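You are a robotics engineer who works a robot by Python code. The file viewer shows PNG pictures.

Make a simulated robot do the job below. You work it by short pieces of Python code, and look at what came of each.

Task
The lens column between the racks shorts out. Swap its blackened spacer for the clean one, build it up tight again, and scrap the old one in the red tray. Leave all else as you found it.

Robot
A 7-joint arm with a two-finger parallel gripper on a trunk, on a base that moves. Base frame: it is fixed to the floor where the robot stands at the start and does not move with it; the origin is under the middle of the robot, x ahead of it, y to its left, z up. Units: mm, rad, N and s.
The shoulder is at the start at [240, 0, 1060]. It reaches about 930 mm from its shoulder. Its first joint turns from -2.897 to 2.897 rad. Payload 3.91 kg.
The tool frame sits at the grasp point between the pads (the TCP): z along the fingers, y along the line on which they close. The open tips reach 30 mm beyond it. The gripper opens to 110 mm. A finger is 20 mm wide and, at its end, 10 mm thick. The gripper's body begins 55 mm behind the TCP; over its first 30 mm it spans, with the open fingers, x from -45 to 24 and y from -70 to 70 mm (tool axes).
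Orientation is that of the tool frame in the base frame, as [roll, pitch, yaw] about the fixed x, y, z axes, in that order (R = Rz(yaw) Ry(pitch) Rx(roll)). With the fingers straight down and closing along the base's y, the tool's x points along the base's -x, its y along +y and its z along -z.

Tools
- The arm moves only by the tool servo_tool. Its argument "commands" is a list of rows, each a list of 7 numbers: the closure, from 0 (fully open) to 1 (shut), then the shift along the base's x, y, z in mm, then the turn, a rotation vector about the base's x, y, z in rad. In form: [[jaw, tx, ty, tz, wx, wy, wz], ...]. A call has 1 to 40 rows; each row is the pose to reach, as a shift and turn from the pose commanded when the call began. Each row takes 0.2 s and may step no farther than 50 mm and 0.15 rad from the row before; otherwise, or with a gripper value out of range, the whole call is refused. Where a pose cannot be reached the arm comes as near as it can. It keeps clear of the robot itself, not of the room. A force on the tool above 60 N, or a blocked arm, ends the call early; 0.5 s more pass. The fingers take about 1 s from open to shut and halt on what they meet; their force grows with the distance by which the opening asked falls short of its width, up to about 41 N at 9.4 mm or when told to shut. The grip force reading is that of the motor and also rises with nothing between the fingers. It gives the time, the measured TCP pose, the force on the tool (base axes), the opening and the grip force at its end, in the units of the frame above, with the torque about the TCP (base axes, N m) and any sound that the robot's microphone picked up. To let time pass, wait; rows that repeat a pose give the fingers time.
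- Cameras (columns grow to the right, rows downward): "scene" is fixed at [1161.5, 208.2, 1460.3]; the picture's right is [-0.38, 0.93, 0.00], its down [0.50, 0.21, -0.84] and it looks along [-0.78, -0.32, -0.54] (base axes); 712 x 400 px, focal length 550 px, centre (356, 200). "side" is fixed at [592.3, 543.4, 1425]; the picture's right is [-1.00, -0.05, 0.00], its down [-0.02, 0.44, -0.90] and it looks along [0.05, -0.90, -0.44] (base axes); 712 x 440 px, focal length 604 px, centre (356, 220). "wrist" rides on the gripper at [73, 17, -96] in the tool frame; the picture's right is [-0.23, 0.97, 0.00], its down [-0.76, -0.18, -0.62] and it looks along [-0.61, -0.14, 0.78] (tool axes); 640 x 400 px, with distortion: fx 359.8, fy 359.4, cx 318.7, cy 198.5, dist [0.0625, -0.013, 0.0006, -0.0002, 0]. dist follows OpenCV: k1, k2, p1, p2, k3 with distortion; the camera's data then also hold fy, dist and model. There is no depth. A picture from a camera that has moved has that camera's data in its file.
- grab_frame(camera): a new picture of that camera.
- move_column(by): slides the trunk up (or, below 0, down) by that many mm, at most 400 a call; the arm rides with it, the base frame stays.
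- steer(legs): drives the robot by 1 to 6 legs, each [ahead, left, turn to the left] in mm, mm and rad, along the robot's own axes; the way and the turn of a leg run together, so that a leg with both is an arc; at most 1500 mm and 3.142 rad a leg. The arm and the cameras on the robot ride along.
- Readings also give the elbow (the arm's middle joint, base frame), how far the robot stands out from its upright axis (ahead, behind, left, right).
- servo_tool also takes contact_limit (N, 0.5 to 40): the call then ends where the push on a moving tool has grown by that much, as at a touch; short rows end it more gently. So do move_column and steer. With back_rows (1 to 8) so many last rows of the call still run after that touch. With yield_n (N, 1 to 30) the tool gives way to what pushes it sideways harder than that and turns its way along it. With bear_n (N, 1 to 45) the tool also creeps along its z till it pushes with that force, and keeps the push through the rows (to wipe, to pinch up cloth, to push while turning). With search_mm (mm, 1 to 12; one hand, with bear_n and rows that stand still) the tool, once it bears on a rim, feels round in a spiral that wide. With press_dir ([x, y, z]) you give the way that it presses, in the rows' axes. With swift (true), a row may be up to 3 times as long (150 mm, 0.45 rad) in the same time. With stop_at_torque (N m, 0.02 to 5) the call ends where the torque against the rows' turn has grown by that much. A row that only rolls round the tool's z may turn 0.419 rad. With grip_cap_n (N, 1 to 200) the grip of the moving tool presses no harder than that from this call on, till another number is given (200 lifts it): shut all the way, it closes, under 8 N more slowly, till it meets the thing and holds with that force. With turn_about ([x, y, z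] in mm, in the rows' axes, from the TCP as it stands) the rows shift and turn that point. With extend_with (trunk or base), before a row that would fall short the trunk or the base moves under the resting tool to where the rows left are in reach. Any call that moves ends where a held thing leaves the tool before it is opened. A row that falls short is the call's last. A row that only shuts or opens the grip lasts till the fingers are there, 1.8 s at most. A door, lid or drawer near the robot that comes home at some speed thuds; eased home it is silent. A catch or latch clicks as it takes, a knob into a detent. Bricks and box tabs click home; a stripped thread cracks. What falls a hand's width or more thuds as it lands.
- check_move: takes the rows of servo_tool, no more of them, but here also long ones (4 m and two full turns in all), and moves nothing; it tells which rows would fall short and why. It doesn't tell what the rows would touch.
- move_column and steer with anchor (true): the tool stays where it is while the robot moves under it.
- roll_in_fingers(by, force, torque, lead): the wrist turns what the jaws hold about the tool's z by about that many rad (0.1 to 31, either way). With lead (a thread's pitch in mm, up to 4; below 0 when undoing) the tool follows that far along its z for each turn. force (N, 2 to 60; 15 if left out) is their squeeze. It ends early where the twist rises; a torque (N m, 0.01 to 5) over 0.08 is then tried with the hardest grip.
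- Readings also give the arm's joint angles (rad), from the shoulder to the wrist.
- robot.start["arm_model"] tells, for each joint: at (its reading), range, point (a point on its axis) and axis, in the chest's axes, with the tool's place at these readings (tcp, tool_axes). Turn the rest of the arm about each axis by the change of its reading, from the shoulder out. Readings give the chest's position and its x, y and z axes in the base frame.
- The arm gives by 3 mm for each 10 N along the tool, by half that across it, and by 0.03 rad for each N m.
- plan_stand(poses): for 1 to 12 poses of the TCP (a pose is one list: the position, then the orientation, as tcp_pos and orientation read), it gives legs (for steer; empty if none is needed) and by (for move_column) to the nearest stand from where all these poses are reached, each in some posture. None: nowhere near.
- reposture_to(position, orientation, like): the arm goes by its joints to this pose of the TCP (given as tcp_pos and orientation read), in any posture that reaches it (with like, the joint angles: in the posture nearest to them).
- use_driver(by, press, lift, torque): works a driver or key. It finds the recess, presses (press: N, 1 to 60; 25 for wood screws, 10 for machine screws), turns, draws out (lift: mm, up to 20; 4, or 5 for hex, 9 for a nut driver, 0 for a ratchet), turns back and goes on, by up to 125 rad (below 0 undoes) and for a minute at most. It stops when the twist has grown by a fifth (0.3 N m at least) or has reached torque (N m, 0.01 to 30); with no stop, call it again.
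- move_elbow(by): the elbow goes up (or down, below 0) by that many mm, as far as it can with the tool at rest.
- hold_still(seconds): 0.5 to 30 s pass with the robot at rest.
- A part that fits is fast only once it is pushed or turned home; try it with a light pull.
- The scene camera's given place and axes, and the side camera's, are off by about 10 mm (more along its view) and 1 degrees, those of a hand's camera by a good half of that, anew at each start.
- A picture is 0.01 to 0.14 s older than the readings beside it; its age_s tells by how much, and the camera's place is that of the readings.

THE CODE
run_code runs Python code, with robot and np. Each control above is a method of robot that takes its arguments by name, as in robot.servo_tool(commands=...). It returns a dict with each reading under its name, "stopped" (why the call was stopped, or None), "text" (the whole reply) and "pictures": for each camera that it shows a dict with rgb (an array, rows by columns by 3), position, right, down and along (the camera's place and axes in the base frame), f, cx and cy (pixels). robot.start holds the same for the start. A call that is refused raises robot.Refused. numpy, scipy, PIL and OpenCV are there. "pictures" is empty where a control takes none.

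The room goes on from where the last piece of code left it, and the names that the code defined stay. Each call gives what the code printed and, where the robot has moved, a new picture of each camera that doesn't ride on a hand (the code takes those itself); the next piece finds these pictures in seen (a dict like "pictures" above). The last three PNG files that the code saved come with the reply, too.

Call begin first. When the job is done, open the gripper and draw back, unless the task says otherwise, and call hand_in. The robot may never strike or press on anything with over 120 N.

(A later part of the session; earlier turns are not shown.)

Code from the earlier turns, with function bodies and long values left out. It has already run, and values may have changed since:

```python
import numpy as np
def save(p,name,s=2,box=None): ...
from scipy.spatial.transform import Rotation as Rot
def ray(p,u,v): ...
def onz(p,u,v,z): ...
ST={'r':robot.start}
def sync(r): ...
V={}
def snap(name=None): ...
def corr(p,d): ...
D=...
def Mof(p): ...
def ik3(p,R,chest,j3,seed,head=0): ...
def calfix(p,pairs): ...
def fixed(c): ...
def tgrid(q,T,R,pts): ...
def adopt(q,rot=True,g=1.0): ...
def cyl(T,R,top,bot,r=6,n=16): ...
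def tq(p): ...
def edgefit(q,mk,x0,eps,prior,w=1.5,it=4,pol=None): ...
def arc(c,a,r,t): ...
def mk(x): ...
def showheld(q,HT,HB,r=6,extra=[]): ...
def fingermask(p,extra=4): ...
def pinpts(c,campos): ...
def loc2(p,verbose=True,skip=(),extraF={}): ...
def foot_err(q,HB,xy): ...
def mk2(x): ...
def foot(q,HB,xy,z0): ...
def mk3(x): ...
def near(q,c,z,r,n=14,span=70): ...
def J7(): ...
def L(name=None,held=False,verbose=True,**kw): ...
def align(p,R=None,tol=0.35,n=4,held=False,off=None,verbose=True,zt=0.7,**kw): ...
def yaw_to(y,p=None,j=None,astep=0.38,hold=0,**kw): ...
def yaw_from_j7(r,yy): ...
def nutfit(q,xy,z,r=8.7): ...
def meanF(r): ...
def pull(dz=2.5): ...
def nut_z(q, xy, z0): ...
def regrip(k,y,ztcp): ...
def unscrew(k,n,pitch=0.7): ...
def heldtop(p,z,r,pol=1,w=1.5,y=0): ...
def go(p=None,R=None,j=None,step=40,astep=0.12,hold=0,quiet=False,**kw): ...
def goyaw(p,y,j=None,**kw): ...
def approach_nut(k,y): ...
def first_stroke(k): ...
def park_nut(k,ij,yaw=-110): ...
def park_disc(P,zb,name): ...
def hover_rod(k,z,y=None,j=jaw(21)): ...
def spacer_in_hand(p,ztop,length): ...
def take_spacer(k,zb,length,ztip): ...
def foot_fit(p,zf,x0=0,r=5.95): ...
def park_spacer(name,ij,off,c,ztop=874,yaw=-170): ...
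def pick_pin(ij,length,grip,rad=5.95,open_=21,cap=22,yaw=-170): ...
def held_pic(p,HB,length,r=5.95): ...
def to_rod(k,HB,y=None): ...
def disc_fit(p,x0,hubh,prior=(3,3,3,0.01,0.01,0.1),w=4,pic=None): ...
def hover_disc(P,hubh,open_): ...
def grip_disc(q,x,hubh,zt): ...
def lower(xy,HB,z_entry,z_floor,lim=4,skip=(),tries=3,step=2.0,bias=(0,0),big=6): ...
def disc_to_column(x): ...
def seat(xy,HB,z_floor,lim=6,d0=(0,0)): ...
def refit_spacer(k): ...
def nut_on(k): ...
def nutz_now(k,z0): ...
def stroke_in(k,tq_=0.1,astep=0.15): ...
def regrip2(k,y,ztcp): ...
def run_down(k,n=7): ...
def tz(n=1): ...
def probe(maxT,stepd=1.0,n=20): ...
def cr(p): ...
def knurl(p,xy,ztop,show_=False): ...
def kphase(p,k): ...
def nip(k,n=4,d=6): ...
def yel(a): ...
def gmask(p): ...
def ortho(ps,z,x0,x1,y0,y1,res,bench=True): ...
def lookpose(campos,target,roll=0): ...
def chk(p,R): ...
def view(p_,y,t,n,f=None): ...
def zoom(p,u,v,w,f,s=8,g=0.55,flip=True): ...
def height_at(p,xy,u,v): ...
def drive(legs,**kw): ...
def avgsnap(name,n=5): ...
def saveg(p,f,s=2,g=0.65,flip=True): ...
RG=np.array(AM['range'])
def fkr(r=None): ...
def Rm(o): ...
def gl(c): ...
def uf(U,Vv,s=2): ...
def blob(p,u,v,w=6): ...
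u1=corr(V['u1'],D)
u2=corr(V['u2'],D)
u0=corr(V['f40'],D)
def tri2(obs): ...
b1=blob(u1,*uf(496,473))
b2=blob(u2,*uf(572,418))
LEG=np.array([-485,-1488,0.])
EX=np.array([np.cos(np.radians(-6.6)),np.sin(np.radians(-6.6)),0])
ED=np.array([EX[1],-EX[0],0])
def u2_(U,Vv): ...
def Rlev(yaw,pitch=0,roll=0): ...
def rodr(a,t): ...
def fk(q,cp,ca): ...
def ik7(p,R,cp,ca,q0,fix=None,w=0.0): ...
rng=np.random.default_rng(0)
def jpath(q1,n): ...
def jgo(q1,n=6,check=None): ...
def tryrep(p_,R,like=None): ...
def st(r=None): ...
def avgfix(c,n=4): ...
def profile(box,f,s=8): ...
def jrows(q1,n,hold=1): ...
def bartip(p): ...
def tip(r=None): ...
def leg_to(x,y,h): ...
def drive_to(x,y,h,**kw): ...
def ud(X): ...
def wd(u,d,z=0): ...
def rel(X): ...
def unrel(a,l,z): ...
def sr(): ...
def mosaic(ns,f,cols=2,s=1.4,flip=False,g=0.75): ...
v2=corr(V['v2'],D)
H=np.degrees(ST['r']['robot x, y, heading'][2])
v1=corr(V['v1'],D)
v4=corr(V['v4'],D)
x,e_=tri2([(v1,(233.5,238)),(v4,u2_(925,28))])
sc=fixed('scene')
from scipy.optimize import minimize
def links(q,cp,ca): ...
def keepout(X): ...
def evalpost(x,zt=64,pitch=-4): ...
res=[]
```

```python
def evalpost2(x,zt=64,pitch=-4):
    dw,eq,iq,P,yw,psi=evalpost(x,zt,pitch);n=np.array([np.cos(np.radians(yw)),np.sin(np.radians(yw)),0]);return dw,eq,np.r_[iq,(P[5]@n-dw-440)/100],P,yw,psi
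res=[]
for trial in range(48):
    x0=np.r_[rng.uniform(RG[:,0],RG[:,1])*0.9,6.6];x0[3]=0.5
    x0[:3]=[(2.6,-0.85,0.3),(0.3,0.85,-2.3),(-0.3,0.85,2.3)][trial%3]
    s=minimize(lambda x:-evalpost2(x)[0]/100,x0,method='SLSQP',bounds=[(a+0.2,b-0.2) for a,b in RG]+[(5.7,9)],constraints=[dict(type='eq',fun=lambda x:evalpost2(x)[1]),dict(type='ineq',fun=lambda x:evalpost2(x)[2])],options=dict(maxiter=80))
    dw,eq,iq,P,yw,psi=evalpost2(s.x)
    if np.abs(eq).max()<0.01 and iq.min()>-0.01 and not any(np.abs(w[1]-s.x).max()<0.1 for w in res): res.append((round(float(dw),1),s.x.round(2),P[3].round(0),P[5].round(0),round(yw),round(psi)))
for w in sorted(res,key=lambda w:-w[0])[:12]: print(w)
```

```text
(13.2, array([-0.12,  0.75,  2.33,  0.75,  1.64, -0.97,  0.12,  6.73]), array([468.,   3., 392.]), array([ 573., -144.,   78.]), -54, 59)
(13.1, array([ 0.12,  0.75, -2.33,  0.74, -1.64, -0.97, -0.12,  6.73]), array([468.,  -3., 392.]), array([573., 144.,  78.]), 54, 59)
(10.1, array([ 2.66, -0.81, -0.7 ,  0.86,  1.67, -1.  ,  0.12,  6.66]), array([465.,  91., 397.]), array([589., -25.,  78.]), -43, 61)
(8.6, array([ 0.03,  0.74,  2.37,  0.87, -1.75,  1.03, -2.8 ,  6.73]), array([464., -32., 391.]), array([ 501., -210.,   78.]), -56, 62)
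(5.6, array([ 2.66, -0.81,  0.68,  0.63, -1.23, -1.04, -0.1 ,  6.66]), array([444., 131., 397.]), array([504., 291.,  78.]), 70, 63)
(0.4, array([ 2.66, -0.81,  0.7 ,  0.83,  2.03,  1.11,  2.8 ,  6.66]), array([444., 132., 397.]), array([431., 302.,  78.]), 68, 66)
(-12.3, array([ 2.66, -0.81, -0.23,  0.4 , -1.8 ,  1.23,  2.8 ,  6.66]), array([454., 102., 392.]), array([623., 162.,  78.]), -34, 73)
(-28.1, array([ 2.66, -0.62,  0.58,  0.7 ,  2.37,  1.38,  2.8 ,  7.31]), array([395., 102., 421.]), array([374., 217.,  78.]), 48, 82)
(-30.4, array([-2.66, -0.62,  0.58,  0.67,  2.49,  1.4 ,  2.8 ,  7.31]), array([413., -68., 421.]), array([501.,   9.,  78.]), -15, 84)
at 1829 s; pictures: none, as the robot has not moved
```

```python
r=drive_to(-170,-200,-96.6);H=np.degrees(r['robot x, y, heading'][2])
cp,ca=r['chest position'],r['chest axes'];p_=unrel(850,0,1050);R=Rlev(H,-4)
q_,e,P=ik7(p_,R,cp,ca,np.array([1.3,1.6,-1.75,2.1,-0.4,-0.6,-1.2]),fix=(2,-1.8));print(q_.round(2),round(e,2))
tryrep(p_,R,q_);sr()
```

```text
base [-167.0, -195.1, -1.687] tcp [-195.0, -964.6, 1151.0] elbow [-60.5, -607.8, 843.4] stop None
  tip [ -341. -1332.  1102.] 108.1
[ 1.04  1.63 -1.8   2.13 -0.11 -1.09 -1.35] 0.0
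[-265.2, -1038.8, 1048.8] [1.045, 1.604, -1.799, 2.135, -0.126, -1.094, -1.374] elbow [-515.9, -610.7, 1142.0] chest z 1138.7 None
q [ 1.04  1.6  -1.8   2.13 -0.13 -1.09 -1.37] sh [ 243.   -2. 1139.] el [ 455. -296. 1143.] wr [ 645.    1. 1064.] tcp [ 850.    2. 1050.] tip(u,d,z) [166. -78. 987.]
at 1837 s; pictures: scene, side
```

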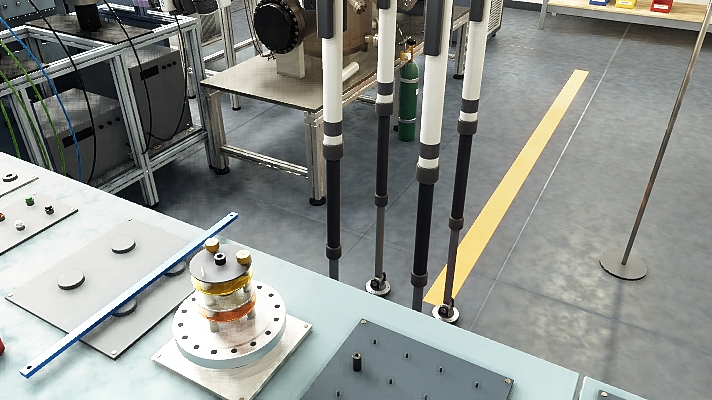

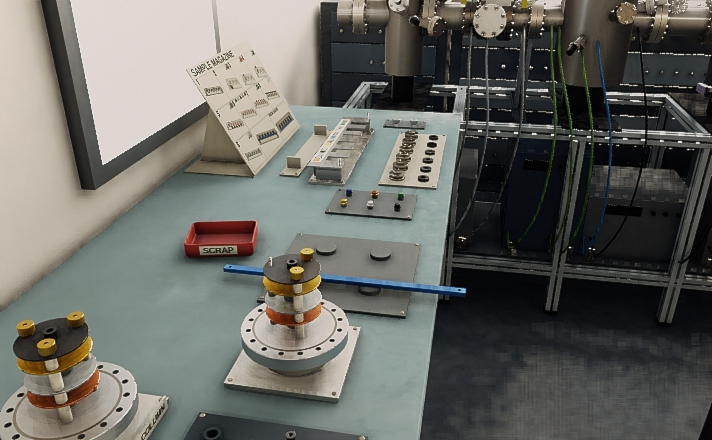

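```python
def jtrack(q1,stages=6,n=6,fixel=True):
    q0=np.array(ST['r']['joint angles']);q1=np.array(q1)
    for i in range(1,stages+1):
        qq=q0+(q1-q0)*i/stages;r=ST['r'];P,A,t,M=fk(qq,r['chest position'],r['chest axes'])
        r=go(t,Rot.from_matrix(M),step=20,astep=0.05,hold=1,quiet=True)
        if r['stopped']: return False
        dz=P[3][2]-fkr()[0][3][2]
        if fixel and abs(dz)>6:
            r=robot.move_elbow(by=float(dz));ST['r']=r
        sr()
    return True
QL=np.array([0.12,0.75,-2.30,0.72,-1.52,-1.0,-0.2]);P,A,t,M=fk(QL,[140,0,675],np.eye(3));print(P[3].round(),P[5].round(),t.round(),M.round(2))
QL,e,P=ik7(np.array([578,135,78])+Rlev(45,-4).apply([0,0,205]),Rlev(45,-4),[140,0,675],np.eye(3),QL,fix=(2,-2.3));print(QL.round(2),e,P[3].round())
jtrack(QL)
```

```text
[470.  -1. 396.] [585. 143.  85.] [726. 292.  77.] [[ 0.    0.73  0.69]
 [ 0.05 -0.69  0.72]
 [ 1.    0.03 -0.04]]
[ 0.15  0.73 -2.3   0.72 -1.52 -0.98 -0.18] 4.018158968775614e-05 [464.  -6. 391.]
q [ 0.9   1.46 -1.88  1.9  -0.36 -1.07 -1.18] sh [ 243.   -3. 1140.] el [ 493. -260. 1088.] wr [695.  24. 991.] tcp [900.  23. 992.] tip(u,d,z) [189. -25. 956.]  
q [ 0.76  1.29 -1.94  1.66 -0.59 -1.04 -1.01] sh [ 243.   -2. 1139.] el [ 515. -213. 1027.] wr [721.  57. 902.] tcp [926.  63. 912.] tip(u,d,z) [246.   2. 897.]  
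q [ 0.6   1.16 -2.04  1.43 -0.82 -1.03 -0.78] sh [ 244.   -2. 1140.] el [ 530. -158.  983.] wr [719.  92. 802.] tcp [922. 119. 818.] tip(u,d,z) [343.  -6. 816.]  
q [ 0.44  1.02 -2.14  1.18 -1.05 -1.02 -0.56] sh [ 242.   -3. 1140.] el [ 525. -101.  936.] wr [689. 120. 702.] tcp [884. 180. 718.] tip(u,d,z) [465. -54. 714.]  
q [ 0.3   0.88 -2.22  0.96 -1.28 -1.   -0.38] sh [ 242.   -3. 1140.] el [503. -53. 893.] wr [639. 135. 616.] tcp [817. 237. 622.] tip(u,d,z) [ 603. -158.  600.]  
q [ 0.17  0.72 -2.28  0.73 -1.56 -0.96 -0.19] sh [ 242.   -3. 1140.] el [465. -14. 856.] wr [580. 133. 545.] tcp [724. 278. 531.] tip(u,d,z) [ 725. -319.  469.]
at 1850 s; pictures: scene, side
```

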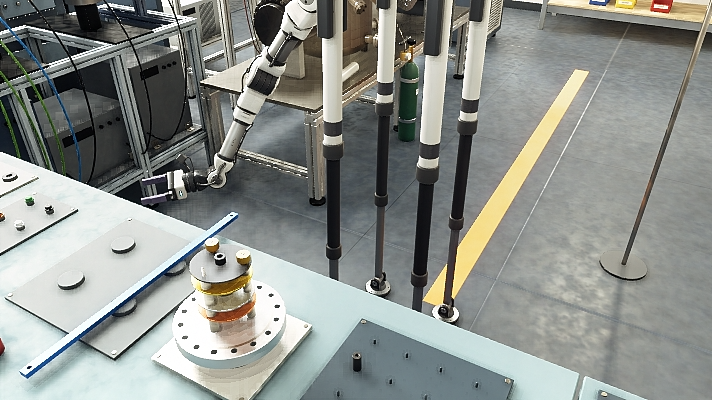

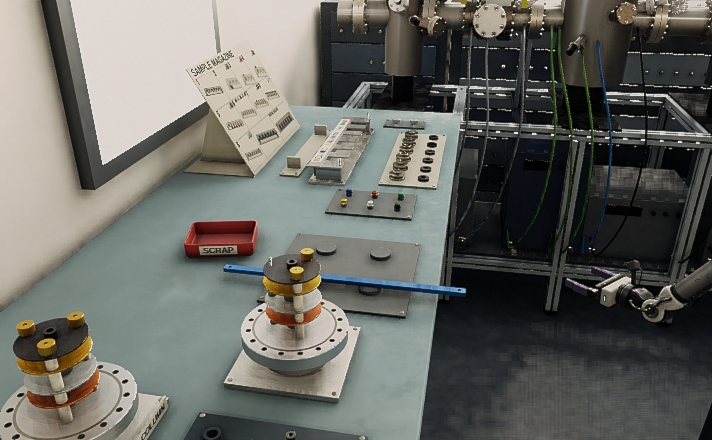

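```python
def su():
    r=ST['r'];P,A,t,M=fkr(r);o=np.array(r['tcp_pos'])-t;z=M[:,2]
    print('q',np.round(r['joint angles'],2),'h',r['chest position'][2],'base',ud([*r['robot x, y, heading'][:2],0])[:2].round(0),'el',ud(P[3]).round(0),'wr',ud(P[5]+o).round(0),'tcp',ud(r['tcp_pos']).round(1),'phi %.1f pitch %.1f'%(np.degrees(np.arctan2(z@EX,z@ED)),np.degrees(np.arcsin(z[2]))),r['stopped'] or '',[l[50:150] for l in r['text'].split('\n') if 'reach' in l] or '')
b=wd(440,-850);r=drive([[0,0,np.radians(-45)]]);r=drive([leg_to(b[0],b[1],-141.6)]);su()
for by in(-300,-120):
    r=robot.move_column(by=by);sync(r);su()
r=robot.move_column(by=float(66-r['tcp_pos'][2]),contact_limit=5);sync(r);su()
saveg(avgsnap('m0'),'a.png',flip=False)
```

```text
base [-168.2, -196.1, -2.457] tcp [-554.6, -871.0, 530.1] elbow [-539.4, -482.5, 854.3] stop None
base [53.4, -705.1, -2.48] tcp [-347.9, -1368.5, 530.1] elbow [-321.5, -977.1, 856.6] stop None
q [ 0.17  0.72 -2.28  0.73 -1.56 -0.96 -0.19] h 1139.7 base [ 445. -840.] el [ 105. -525.  855.] wr [ 125. -339.  545.] tcp [ 122.5 -134.5  530.1] phi -0.6 pitch -4.0  
q [ 0.16  0.72 -2.28  0.72 -1.55 -0.97 -0.18] h 840.3 base [ 445. -839.] el [ 107. -523.  555.] wr [ 124. -338.  245.] tcp [ 122.2 -133.8  230.5] phi -0.6 pitch -4.0  
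q [ 0.17  0.73 -2.28  0.74 -1.55 -0.96 -0.19] h 718.9 base [ 445. -839.] el [ 103. -524.  435.] wr [ 123. -339.  124.] tcp [ 121.4 -134.7  109.6] phi -0.5 pitch -4.0  
q [ 0.16  0.72 -2.27  0.72 -1.56 -0.97 -0.18] h 702.3 base [ 445. -839.] el [ 106. -523.  417.] wr [ 124. -338.  105.] tcp [ 122.2 -133.9   90.9] phi -0.6 pitch -3.9  ["w 1 (row 1: the arm would meet the robot's body; short by 24.0 mm and 0.0 rad)"]
at 1865 s; pictures: scene, side, a.png
```

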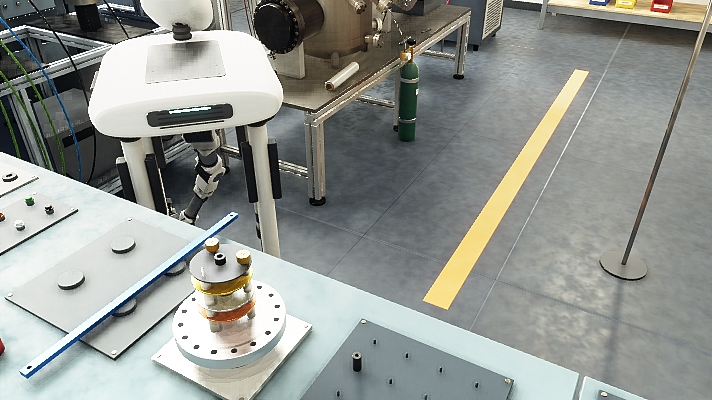

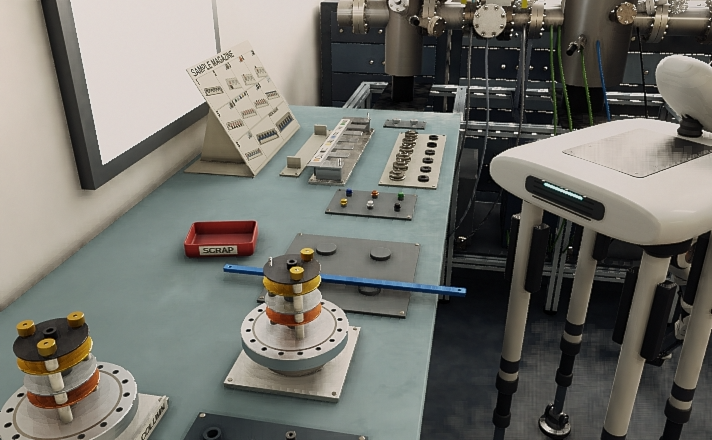

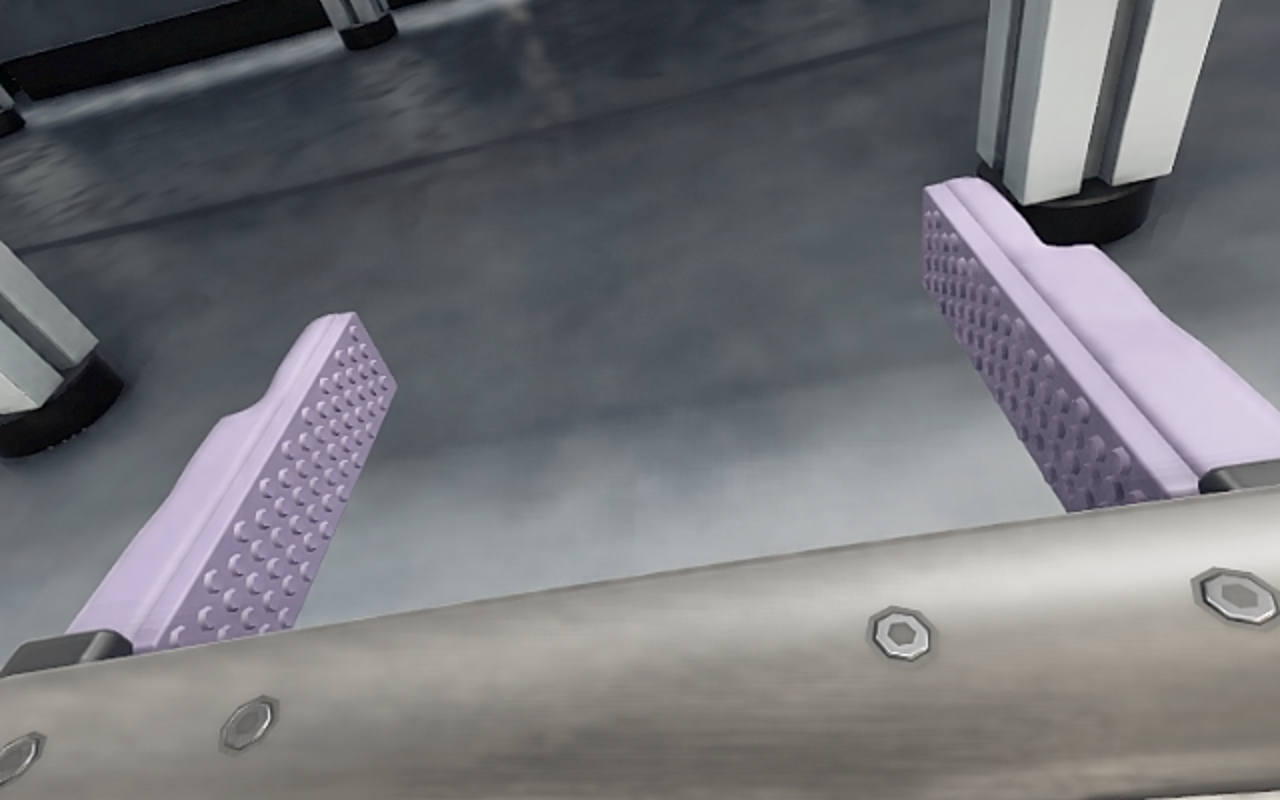

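```python
r=robot.move_column(by=-20);sync(r);su()
def Rphi(phi,pitch,roll=0): return Rlev(-96.6+phi,pitch,roll)
def gow(u,d,z,phi,pitch,**kw):
    R=Rphi(phi,pitch);p_=wd(u,d,z)+R.apply([0,0,205]);kw.setdefault('step',10);kw.setdefault('astep',0.04);kw.setdefault('hold',2)
    r=go(p_,R,quiet=True,**kw);su();return r
gow(124,-340,88,0,0);gow(124,-345,78,0,0)
gow(124,-345,90,-5,26);avgsnap('m1');gow(124,-345,90,-3,8);avgsnap('m2')
mosaic(['m1','m2'],'a.png',cols=1,s=2)
```

```text
q [ 0.17  0.72 -2.28  0.73 -1.56 -0.96 -0.18] h 699.4 base [ 445. -839.] el [ 105. -524.  415.] wr [ 124. -339.  104.] tcp [ 122.2 -134.    89.5] phi -0.6 pitch -4.0  ["w 1 (row 1: the arm would meet the robot's body; short by 18.0 mm and 0.0 rad)"]
STOP: stopped in row 3: the arm was blocked (arm near the robot's body); the F [-0.7, 0.1, -0.1] None open 108.1
q [ 0.05  0.76 -2.43  0.67 -1.35 -1.08 -0.14] h 698.8 base [ 445. -839.] el [ 116. -503.  420.] wr [ 124. -340.   97.] tcp [ 123.2 -135.2   88.6] phi -0.4 pitch -2.3 stopped in row 3: the arm was blocked (arm near the robot's body); the commanded pose is now the measured one 
OFF! clock: 1867.7
tcp_pos: [-347.3, -1367.0, 86.0]
orientation: [-3.138, -1.541, -1.696]
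contact_force: [-0.1, -0.4, -0.2]
ft_torque: [0.01, 0.0, -0.02]
opening: 108.1
gripper_force: 0.0
joint angles: [0.028, 0.74, -2.421, 0.625, -1.36, -1.093, -0.113]
elbow: [-302.3, -1003.5, 412.6]
out of reach, approached as far as the arm can: row 1 (row 1: the arm would meet the robot's body; short by 3.0 mm and 0.017 rad)
joints allow a turn about the tool's z of: [0.524, -2.793]
trunk travel left (down, up): [-213.0, 470.0]
robot x, y, heading: [53.5, -705.3, -2.48]
stands out: [788.0, 340.0, 346.0, 340.0]
chest position: [-57.9, -790.8, 698.8]
chest axes: [[-0.7905, -0.6124, 0.0001], [0.6124, -0.7905, 0.0], [0.0, 0.0001, 1.0]]
stops so far: 3
NOTE ["out of reach, approached as far as the arm can: row 1 (row 1: the arm would meet the robot's body; short by 3.0 mm and 0.017 rad)"]
q [ 0.03  0.74 -2.42  0.62 -1.36 -1.09 -0.11] h 698.8 base [ 445. -839.] el [ 125. -503.  415.] wr [ 124. -341.   92.] tcp [ 122.9 -136.    86. ] phi -0.3 pitch -1.7  ["w 1 (row 1: the arm would meet the robot's body; short by 3.0 mm and 0.017 rad)"]
OFF! clock: 1870.5
tcp_pos: [-362.9, -1343.7, 186.8]
orientation: [-0.006, -1.148, 1.371]
contact_force: [-0.6, 0.5, 0.7]
mean force: [-0.4, 0.37, 0.25]
ft_torque: [0.01, -0.01, -0.01]
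opening: 108.1
gripper_force: 0.0
joint angles: [0.185, 0.731, -2.306, 0.752, -1.559, -1.477, -0.204]
elbow: [-323.5, -975.9, 413.0]
joints allow a turn about the tool's z of: [3.142, -2.793]
trunk travel left (down, up): [-213.0, 470.0]
robot x, y, heading: [53.5, -705.3, -2.48]
stands out: [782.0, 340.0, 340.0, 340.0]
chest position: [-57.9, -790.9, 698.8]
chest axes: [[-0.7905, -0.6124, 0.0], [0.6124, -0.7905, 0.0], [0.0, 0.0, 1.0]]
stops so far: 3
q [ 0.18  0.73 -2.31  0.75 -1.56 -1.48 -0.2 ] h 698.8 base [ 445. -839.] el [ 102. -526.  415.] wr [ 122. -343.  103.] tcp [ 104.7 -157.4  186.8] phi -5.2 pitch 24.3  
OFF! clock: 1872.6
tcp_pos: [-358.4, -1363.2, 126.7]
orientation: [0.011, -1.46, 1.384]
contact_force: [0.9, 0.7, -0.6]
mean force: [0.0, 0.16, -0.69]
ft_torque: [0.01, -0.01, 0.01]
opening: 108.1
gripper_force: 0.2
joint angles: [0.164, 0.747, -2.33, 0.752, -1.48, -1.176, -0.208]
elbow: [-326.0, -985.4, 416.4]
joints allow a turn about the tool's z of: [2.967, -2.793]
trunk travel left (down, up): [-213.0, 470.0]
robot x, y, heading: [53.5, -705.3, -2.48]
stands out: [794.0, 340.0, 340.0, 340.0]
chest position: [-57.9, -790.9, 698.8]
chest axes: [[-0.7905, -0.6124, 0.0], [0.6124, -0.7905, 0.0], [0.0, 0.0, 1.0]]
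stops so far: 3
q [ 0.16  0.75 -2.33  0.75 -1.48 -1.18 -0.21] h 698.8 base [ 445. -839.] el [ 102. -521.  418.] wr [ 124. -342.  104.] tcp [ 111.4 -138.5  126.7] phi -3.4 pitch 6.3
at 1873 s; pictures: scene, side, a.png
```

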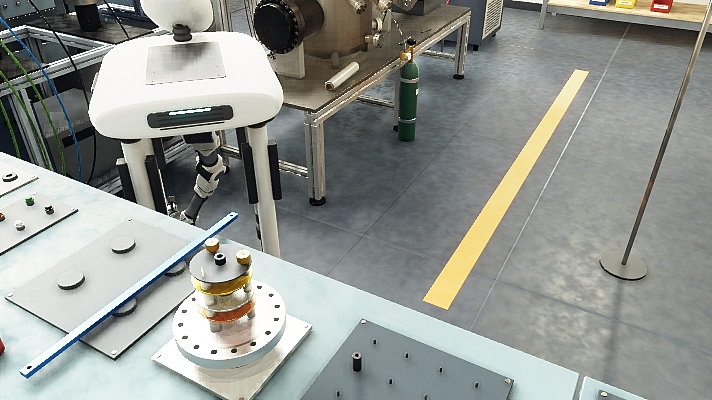

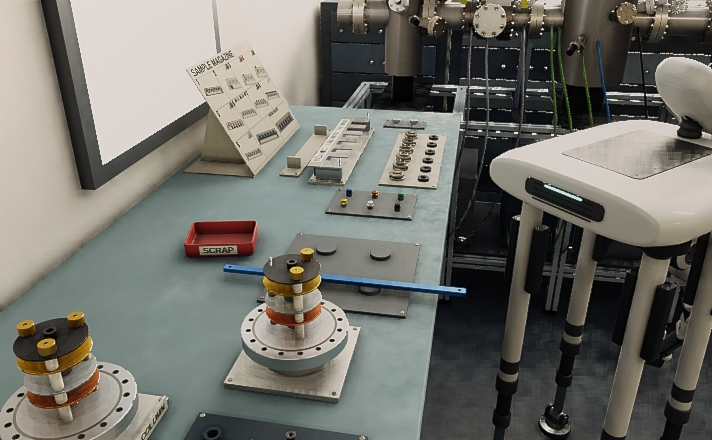

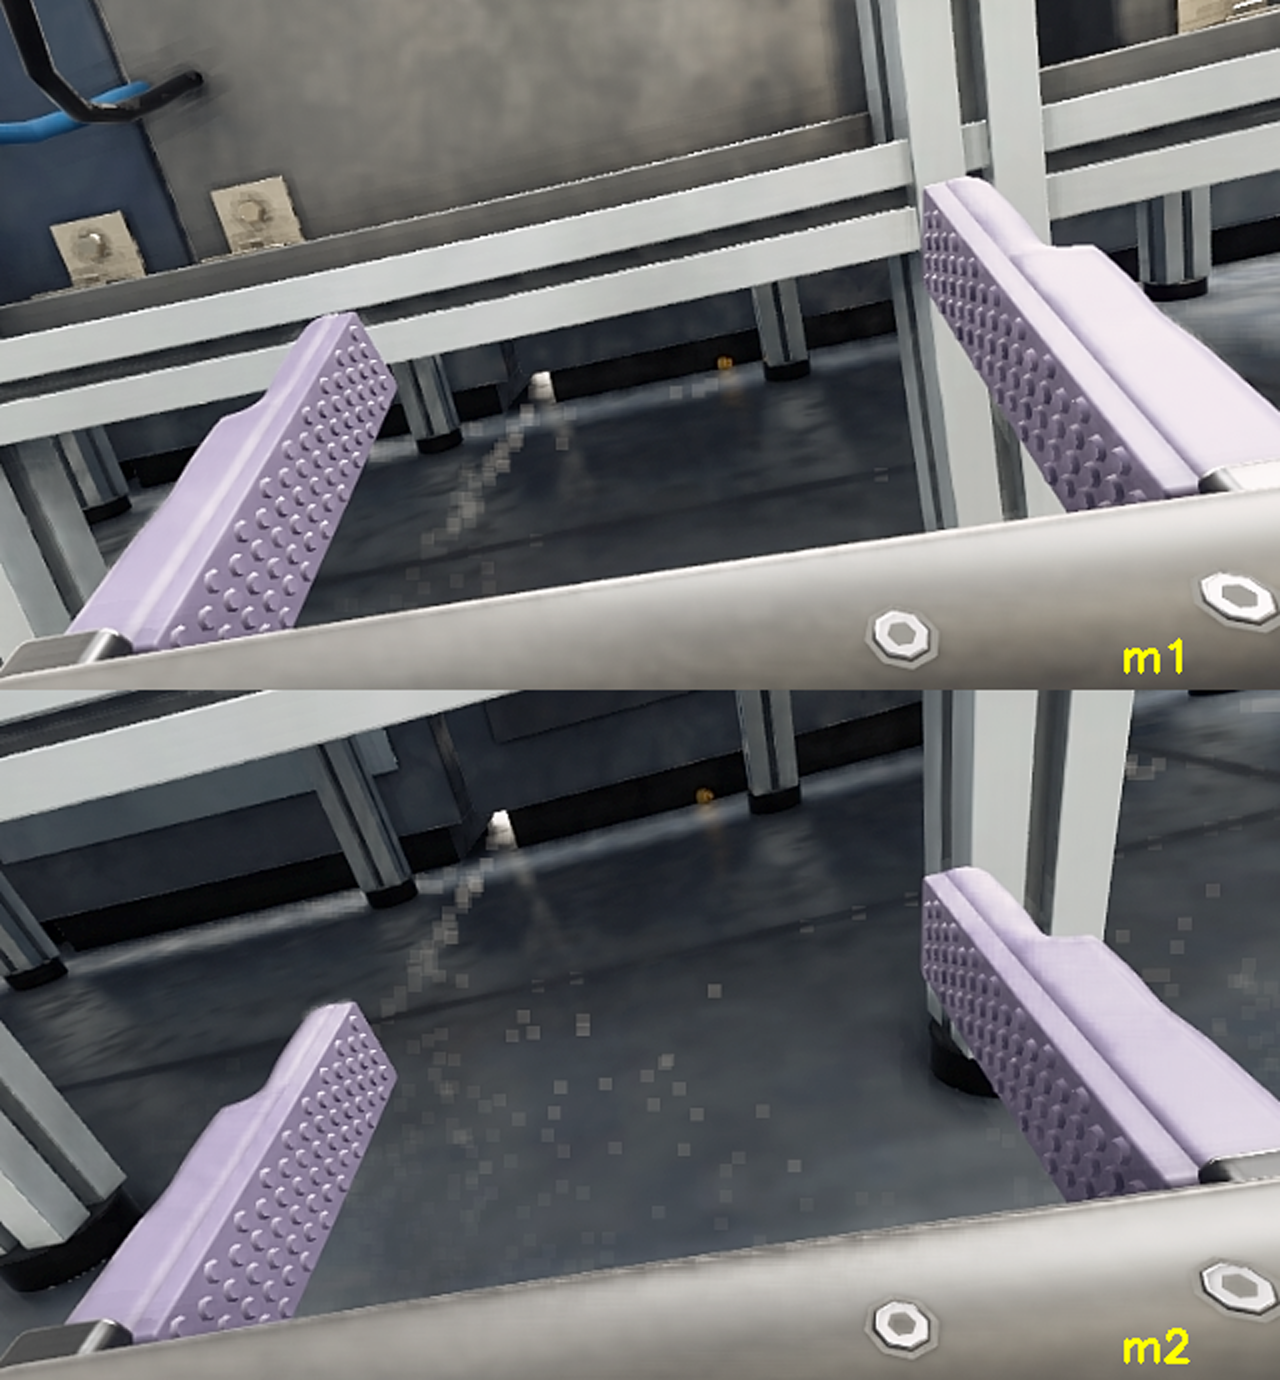

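```python
m0,m1,m2=[corr(V[n],D) for n in('m0','m1','m2')]
def onplane(p,uv,d0=0):
    o,d=ray(p,*uv);return o+d*((d0-(o-LEG)@ED)/(d@ED))
print('leg corner',[ud(x).round(1) for x in(tri2([(u1,uf(733,747)),(u2,uf(1046,533)),(m0,u2_(1025,204))])[0],onz(m0,*u2_(1025,204),20))])
print('other leg corner',ud(onz(m0,*u2_(41,407),20)).round(1),ud(onz(m2,*u2_(60,1246-690),20)).round(1))
print('rail bottom on d=0',[ud(onplane(p,uv)).round(1) for p,uv in((m1,u2_(900,258)),(m1,u2_(450,352)),(m1,u2_(50,438)),(m2,u2_(100,797-690)),(m2,u2_(500,701-690)),(u1,uf(660,413)),(u1,uf(380,470)),(u2,uf(600,309)))])
n1=blob(m1,*u2_(725,363));n2=blob(m2,*u2_(705,796-690))
x,e_=tri2([(u1,b1),(u2,b2),(m1,n1),(m2,n2)]);print('nut',ud(x).round(1),e_,[ud(onz(p,*uv,9)).round(0) for p,uv in((m1,n1),(m2,n2),(u1,b1),(u2,b2))])
print('plinth foot',[ud(onz(p,*uv,0)).round(0) for p,uv in((m2,u2_(600,828-690)),(m2,u2_(860,756-690)),(m0,u2_(200,61)),(m1,u2_(620,387)))])
zoom(V['m2'],*n2,25,'a.png',s=20,flip=False)
```

```text
leg corner [array([-0.2,  0.3, 20.9]), array([-1.2,  1.1, 20. ])]
other leg corner [386.3   8.4  20. ] [390.4  10.7  20. ]
rail bottom on d=0 [array([  9.1,  -0. , 179.8]), array([181.8,  -0. , 181.2]), array([339.6,   0. , 180.6]), array([257.2,   0. , 181.3]), array([133.8,   0. , 179.9]), array([  9.8,  -0. , 177.3]), array([120.6,  -0. , 178.9]), array([232.7,  -0. , 180.5])]
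nut [ 30.8 666.6  11.3] [array([0. , 1.3]), array([-0.3, -0.2]), array([0. , 0.4]), array([-0.3,  0.9])] [array([ 30., 682.,   9.]), array([ 28., 688.,   9.]), array([ 32., 662.,   9.]), array([ 26., 682.,   9.])]
plinth foot [array([160., 703.,   0.]), array([-168.,  725.,    0.]), array([638., 685.,   0.]), array([177., 711.,   0.])]
at 1873 s; pictures: a.png
```

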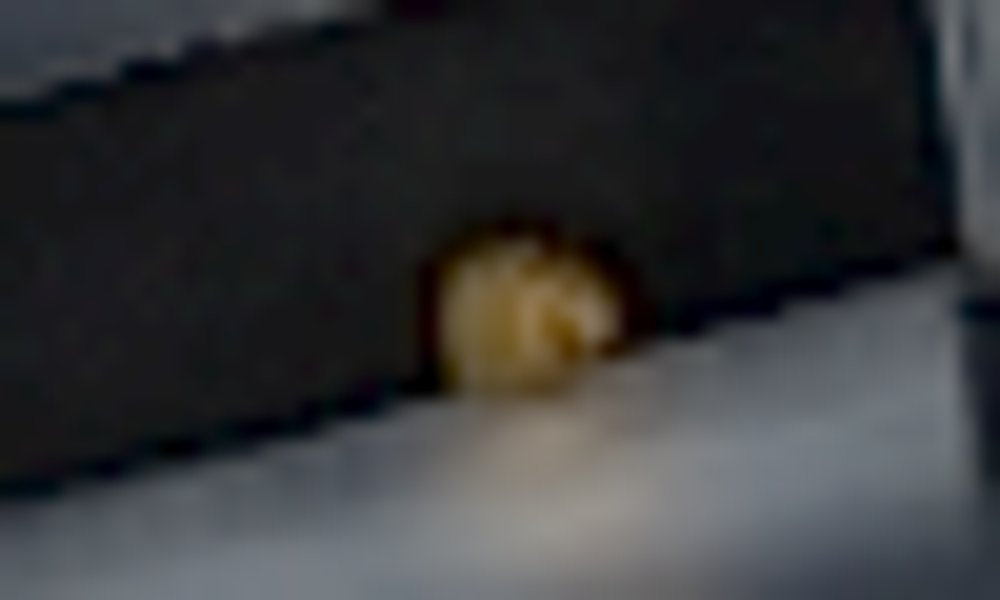

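```python
def leg_ud(du,dd):
    v=du*EX+dd*ED;bh=ST['r']['robot x, y, heading'][2];return [v[0]*np.cos(bh)+v[1]*np.sin(bh),-v[0]*np.sin(bh)+v[1]*np.cos(bh),0]
r=robot.move_column(by=60);sync(r)
r=drive([leg_ud(-200,-600)]);r=robot.move_column(by=370);sync(r);su()
r=drive([[0,0,np.radians(42)]]);su()
QH=np.array([1.04,1.6,-1.8,2.13,-0.13,-1.09,-1.37]);jtrack(QH,4)
```

```text
base [-79.5, -78.2, -2.492] tcp [-496.1, -732.6, 186.5] elbow [-459.2, -347.9, 471.9] stop None
q [ 0.18  0.74 -2.31  0.76 -1.51 -1.16 -0.22] h 1126.1 base [  241. -1447.] el [ -106. -1135.   845.] wr [ -84. -953.  534.] tcp [ -98.4 -749.6  556.4] phi -4.1 pitch 6.4  
base [-82.0, -77.0, -1.75] tcp [55.3, -843.6, 556.8] elbow [-179.6, -536.1, 847.9] stop None
q [ 0.18  0.74 -2.31  0.77 -1.51 -1.16 -0.22] h 1126.1 base [  238. -1448.] el [ 194. -982.  845.] wr [ 336. -862.  534.] tcp [ 462.7 -702.2  556.8] phi 38.5 pitch 6.3  
q [ 0.4   0.96 -2.19  1.11 -1.16 -1.14 -0.51] sh [ 241.    2. 1126.] el [513. -82. 903.] wr [661. 127. 648.] tcp [853. 192. 682.] tip(u,d,z) [ 480. -200.  716.]  
q [ 0.63  1.15 -2.04  1.45 -0.84 -1.11 -0.81] sh [ 241.    2. 1126.] el [ 520. -162.  964.] wr [711.  89. 786.] tcp [914. 101. 812.] tip(u,d,z) [ 285. -130.  828.]  
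q [ 0.83  1.38 -1.93  1.79 -0.48 -1.1  -1.08] sh [ 241.    2. 1126.] el [ 503. -235. 1047.] wr [707.  40. 931.] tcp [911.  34. 940.] tip(u,d,z) [ 182. -139.  921.]  
q [ 1.03  1.64 -1.81  2.13 -0.12 -1.09 -1.34] sh [ 241.    3. 1120.] el [ 455. -289. 1135.] wr [ 645.    7. 1048.] tcp [ 849.    7. 1034.] tip(u,d,z) [ 164. -207.  975.]
at 1898 s; pictures: scene, side
```

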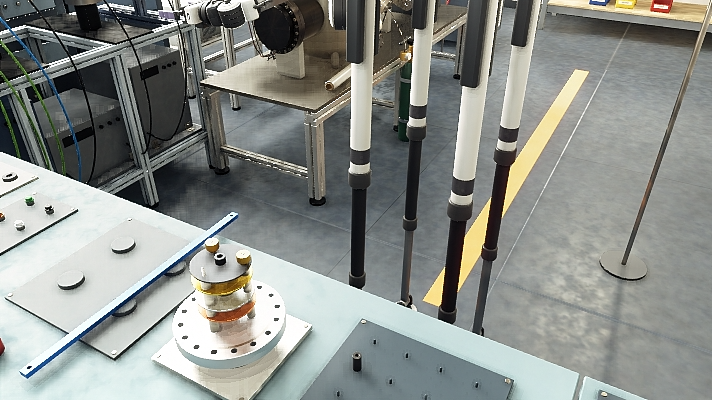

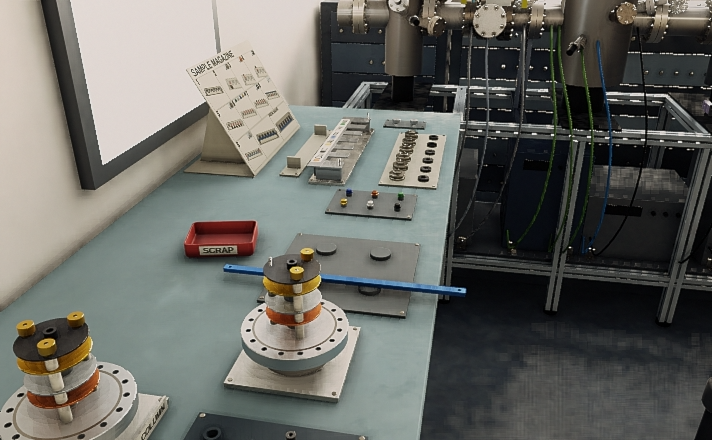

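```python
print(ST['r']['text'])
for c in ['scene','side']:
    p=robot.grab_frame(camera=c)['pictures'][c];save(p,c+'.png',2)
p=snap('now');save(p,'w.png',2)
print(sorted(V.keys()))
```

```text
clock: 1898.1
tcp_pos: [-227.7, -913.8, 1035.2]
orientation: [3.116, -1.505, -1.724]
contact_force: [0.7, 0.2, -0.5]
ft_torque: [0.0, 0.01, 0.05]
opening: 108.1
gripper_force: 0.1
joint angles: [1.033, 1.637, -1.812, 2.133, -0.12, -1.094, -1.337]
elbow: [-446.2, -470.8, 1132.9]
trunk travel left (down, up): [-641.0, 41.0]
robot x, y, heading: [-81.9, -77.0, -1.75]
stands out: [879.0, 340.0, 340.0, 362.0]
chest position: [-103.7, -216.7, 1120.1]
chest axes: [[-0.18, -0.9837, 0.0001], [0.9837, -0.18, 0.0], [0.0, 0.0001, 1.0]]
stops so far: 3
['b0', 'b1', 'b2', 'b3', 'b4', 'b5', 'be0', 'be1', 'be2', 'be3', 'be4', 'bh', 'bm0', 'bm1', 'bm2', 'bt', 'bt2', 'c0', 'c1', 'c2', 'c3', 'c4', 'c5', 'c6', 'c7', 'c8', 'd0', 'd1', 'd2', 'd3', 'd4', 'd5', 'd6', 'd7', 'd8', 'dc', 'dk', 'f0', 'f1', 'f10', 'f11', 'f12', 'f13', 'f14', 'f16', 'f17', 'f18', 'f19', 'f2', 'f20', 'f21', 'f22', 'f23', 'f24', 'f25', 'f26', 'f27', 'f28', 'f29', 'f3', 'f30', 'f31', 'f32', 'f33', 'f34', 'f35', 'f36', 'f37', 'f38', 'f39', 'f4', 'f40', 'f5', 'f6', 'f7', 'f8', 'f9', 'g0', 'g1', 'g10', 'g11', 'g2', 'g3', 'g4', 'g5', 'g6', 'g7', 'g8', 'g9', 'h0', 'h1', 'k0', 'k1', 'k2', 'k3', 'kPa', 'kPb', 'kon', 'm0', 'm1', 'm2', 'n0', 'n1', 'n2', 'n3', 'n4', 'nB', 'nC', 'nb', 'nip0', 'nip1', 'now', 'p0', 'pd', 'pd2', 'pd3', 'pkB', 'pkC', 'pkold', 'pksA', 'pksB', 'pksC', 'r0', 'r1', 'r10', 'r2', 'r3', 'r4', 'r5', 'r6', 'r7', 'r8', 'r9', 's0', 's1', 't0', 't1', 't2', 't3', 't4', 't5', 'tmp', 'tr', 'u0', 'u1', 'u2', 'v0', 'v1', 'v2', 'v3', 'v4', 'w0', 'w1', 'w2', 'w3', 'w4', 'w5', 'w6', 'w7', 'y0', 'y1', 'y2', 'yPa', 'yPb', 'yon']
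at 1898 s; pictures: scene.png, side.png, w.png
```

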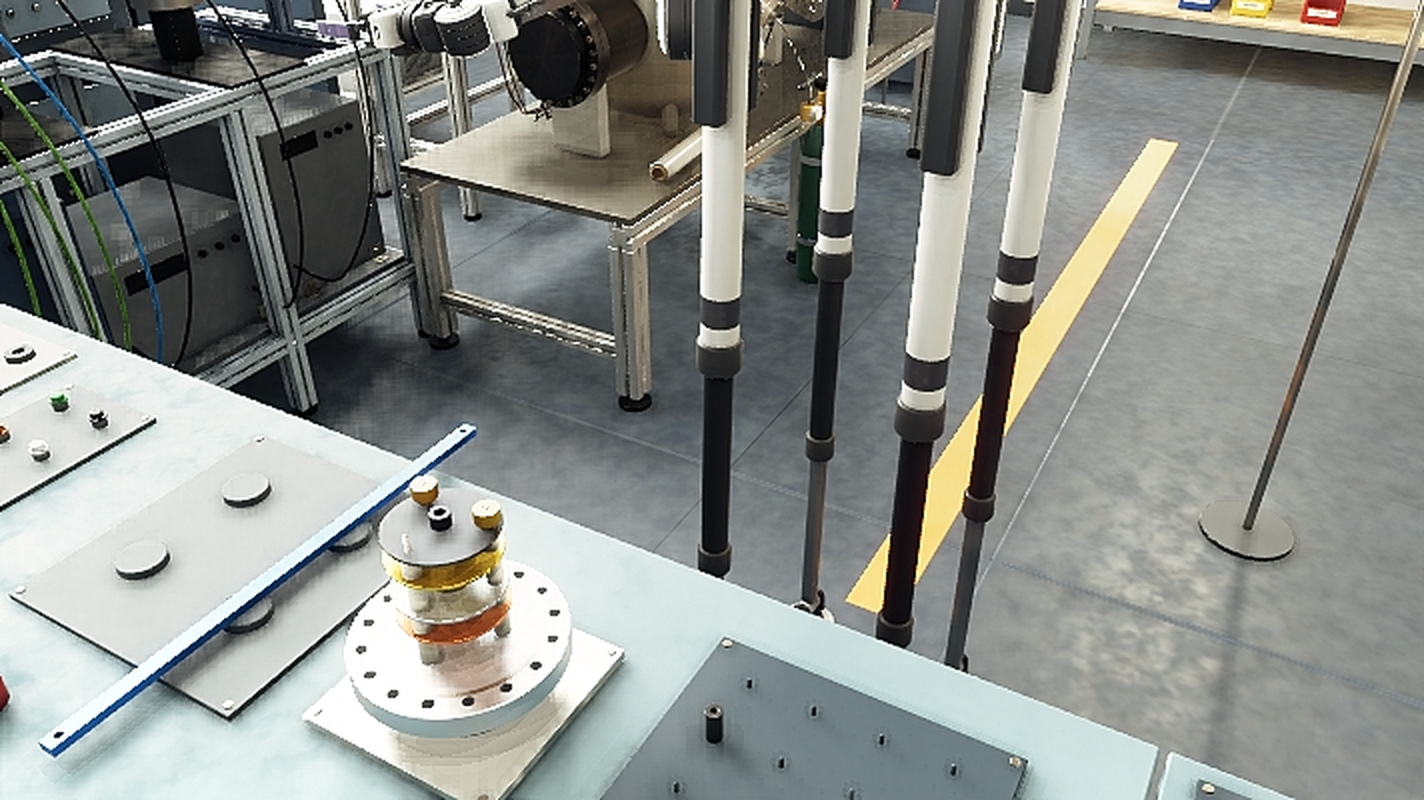

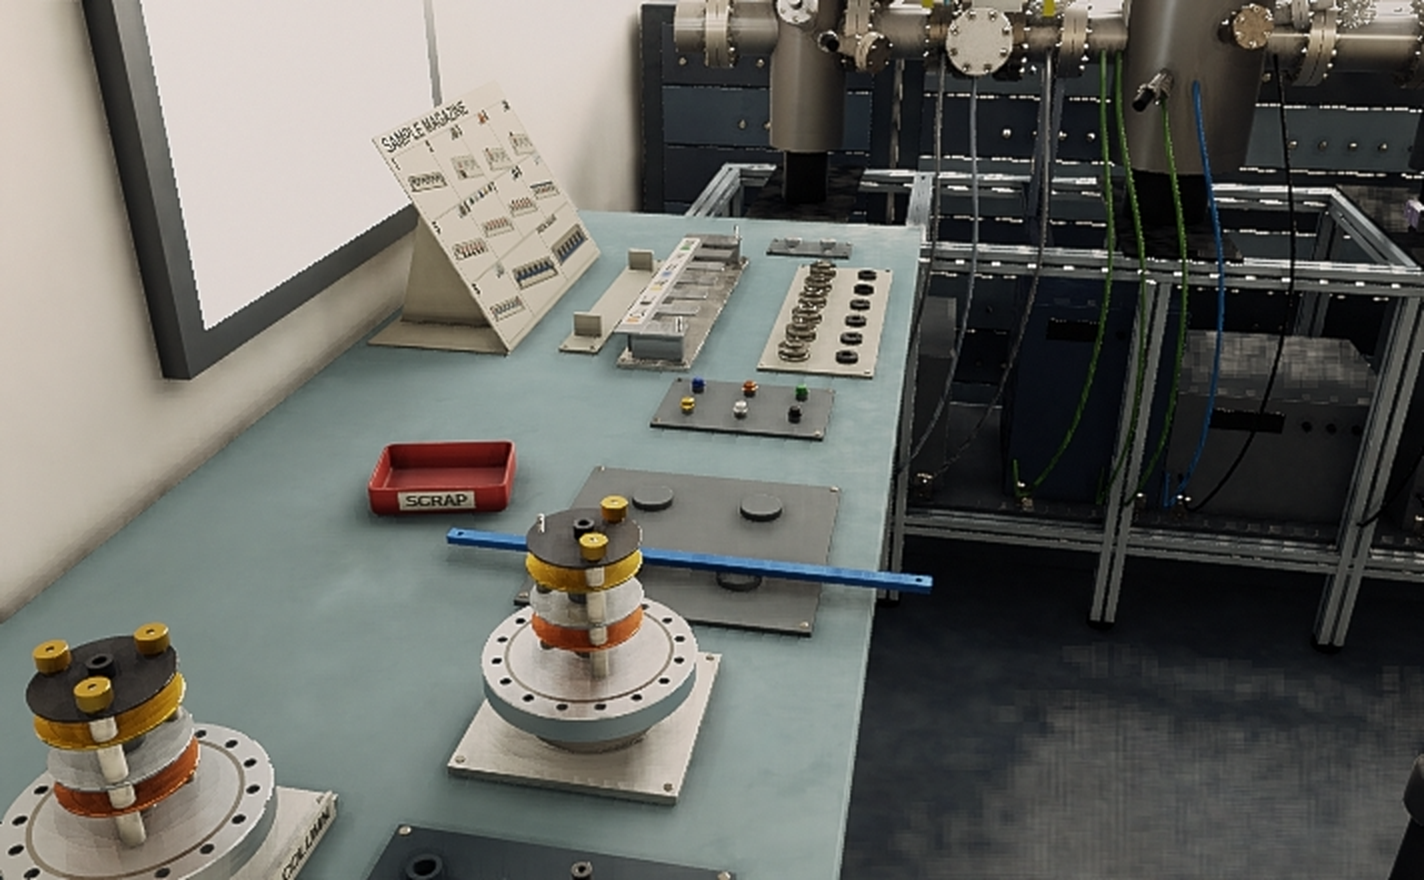

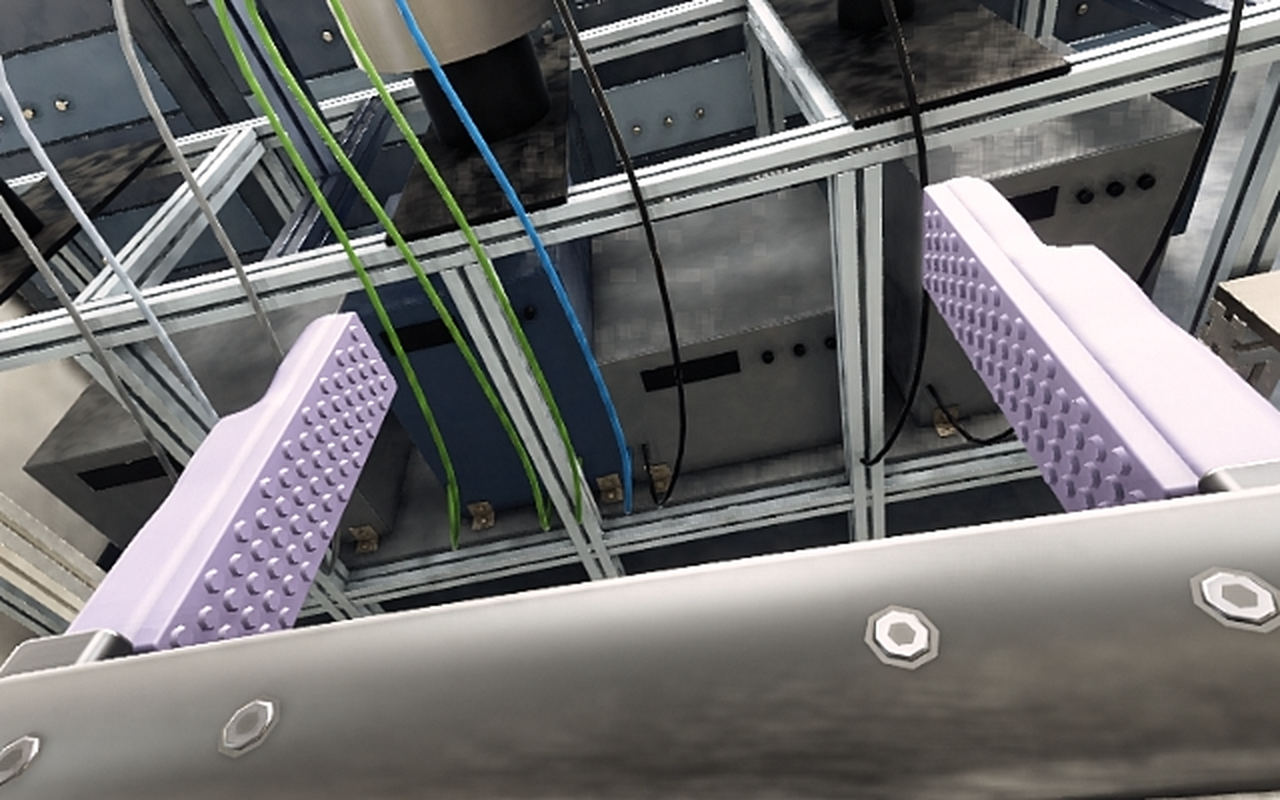

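```python
r=go(unrel(800,0,1215),step=25,hold=1,quiet=True);sr()
r=drive([[0,0,1.3]]);sr()
r=drive([[0,0,1.15]]);sr()
p=snap('l0');save(p,'w.png',2)
```

```text
q [ 1.21  1.91 -1.4   2.27  0.4  -1.07 -1.51] sh [ 242.    3. 1120.] el [ 392. -301. 1246.] wr [ 593.   -1. 1226.] tcp [ 798.   -0. 1213.] tip(u,d,z) [ 162. -258. 1153.]  
base [-84.2, -75.8, -0.456] tcp [636.8, -428.7, 1213.2] elbow [139.5, -523.4, 1247.5] stop None
q [ 1.21  1.91 -1.4   2.27  0.4  -1.07 -1.51] sh [ 246.    0. 1121.] el [ 399. -302. 1247.] wr [ 598.   -1. 1228.] tcp [ 803.    0. 1214.] tip(u,d,z) [ 1365. -1052.  1153.]  
base [-78.2, -81.1, 0.69] tcp [538.9, 426.0, 1213.3] elbow [416.8, -66.6, 1251.5] stop None
q [ 1.21  1.91 -1.4   2.27  0.4  -1.07 -1.5 ] sh [ 241.    2. 1120.] el [ 393. -302. 1246.] wr [ 593.   -1. 1227.] tcp [ 798.   -1. 1213.] tip(u,d,z) [ 1071. -2303.  1152.]
at 1907 s; pictures: scene, side, w.png
```

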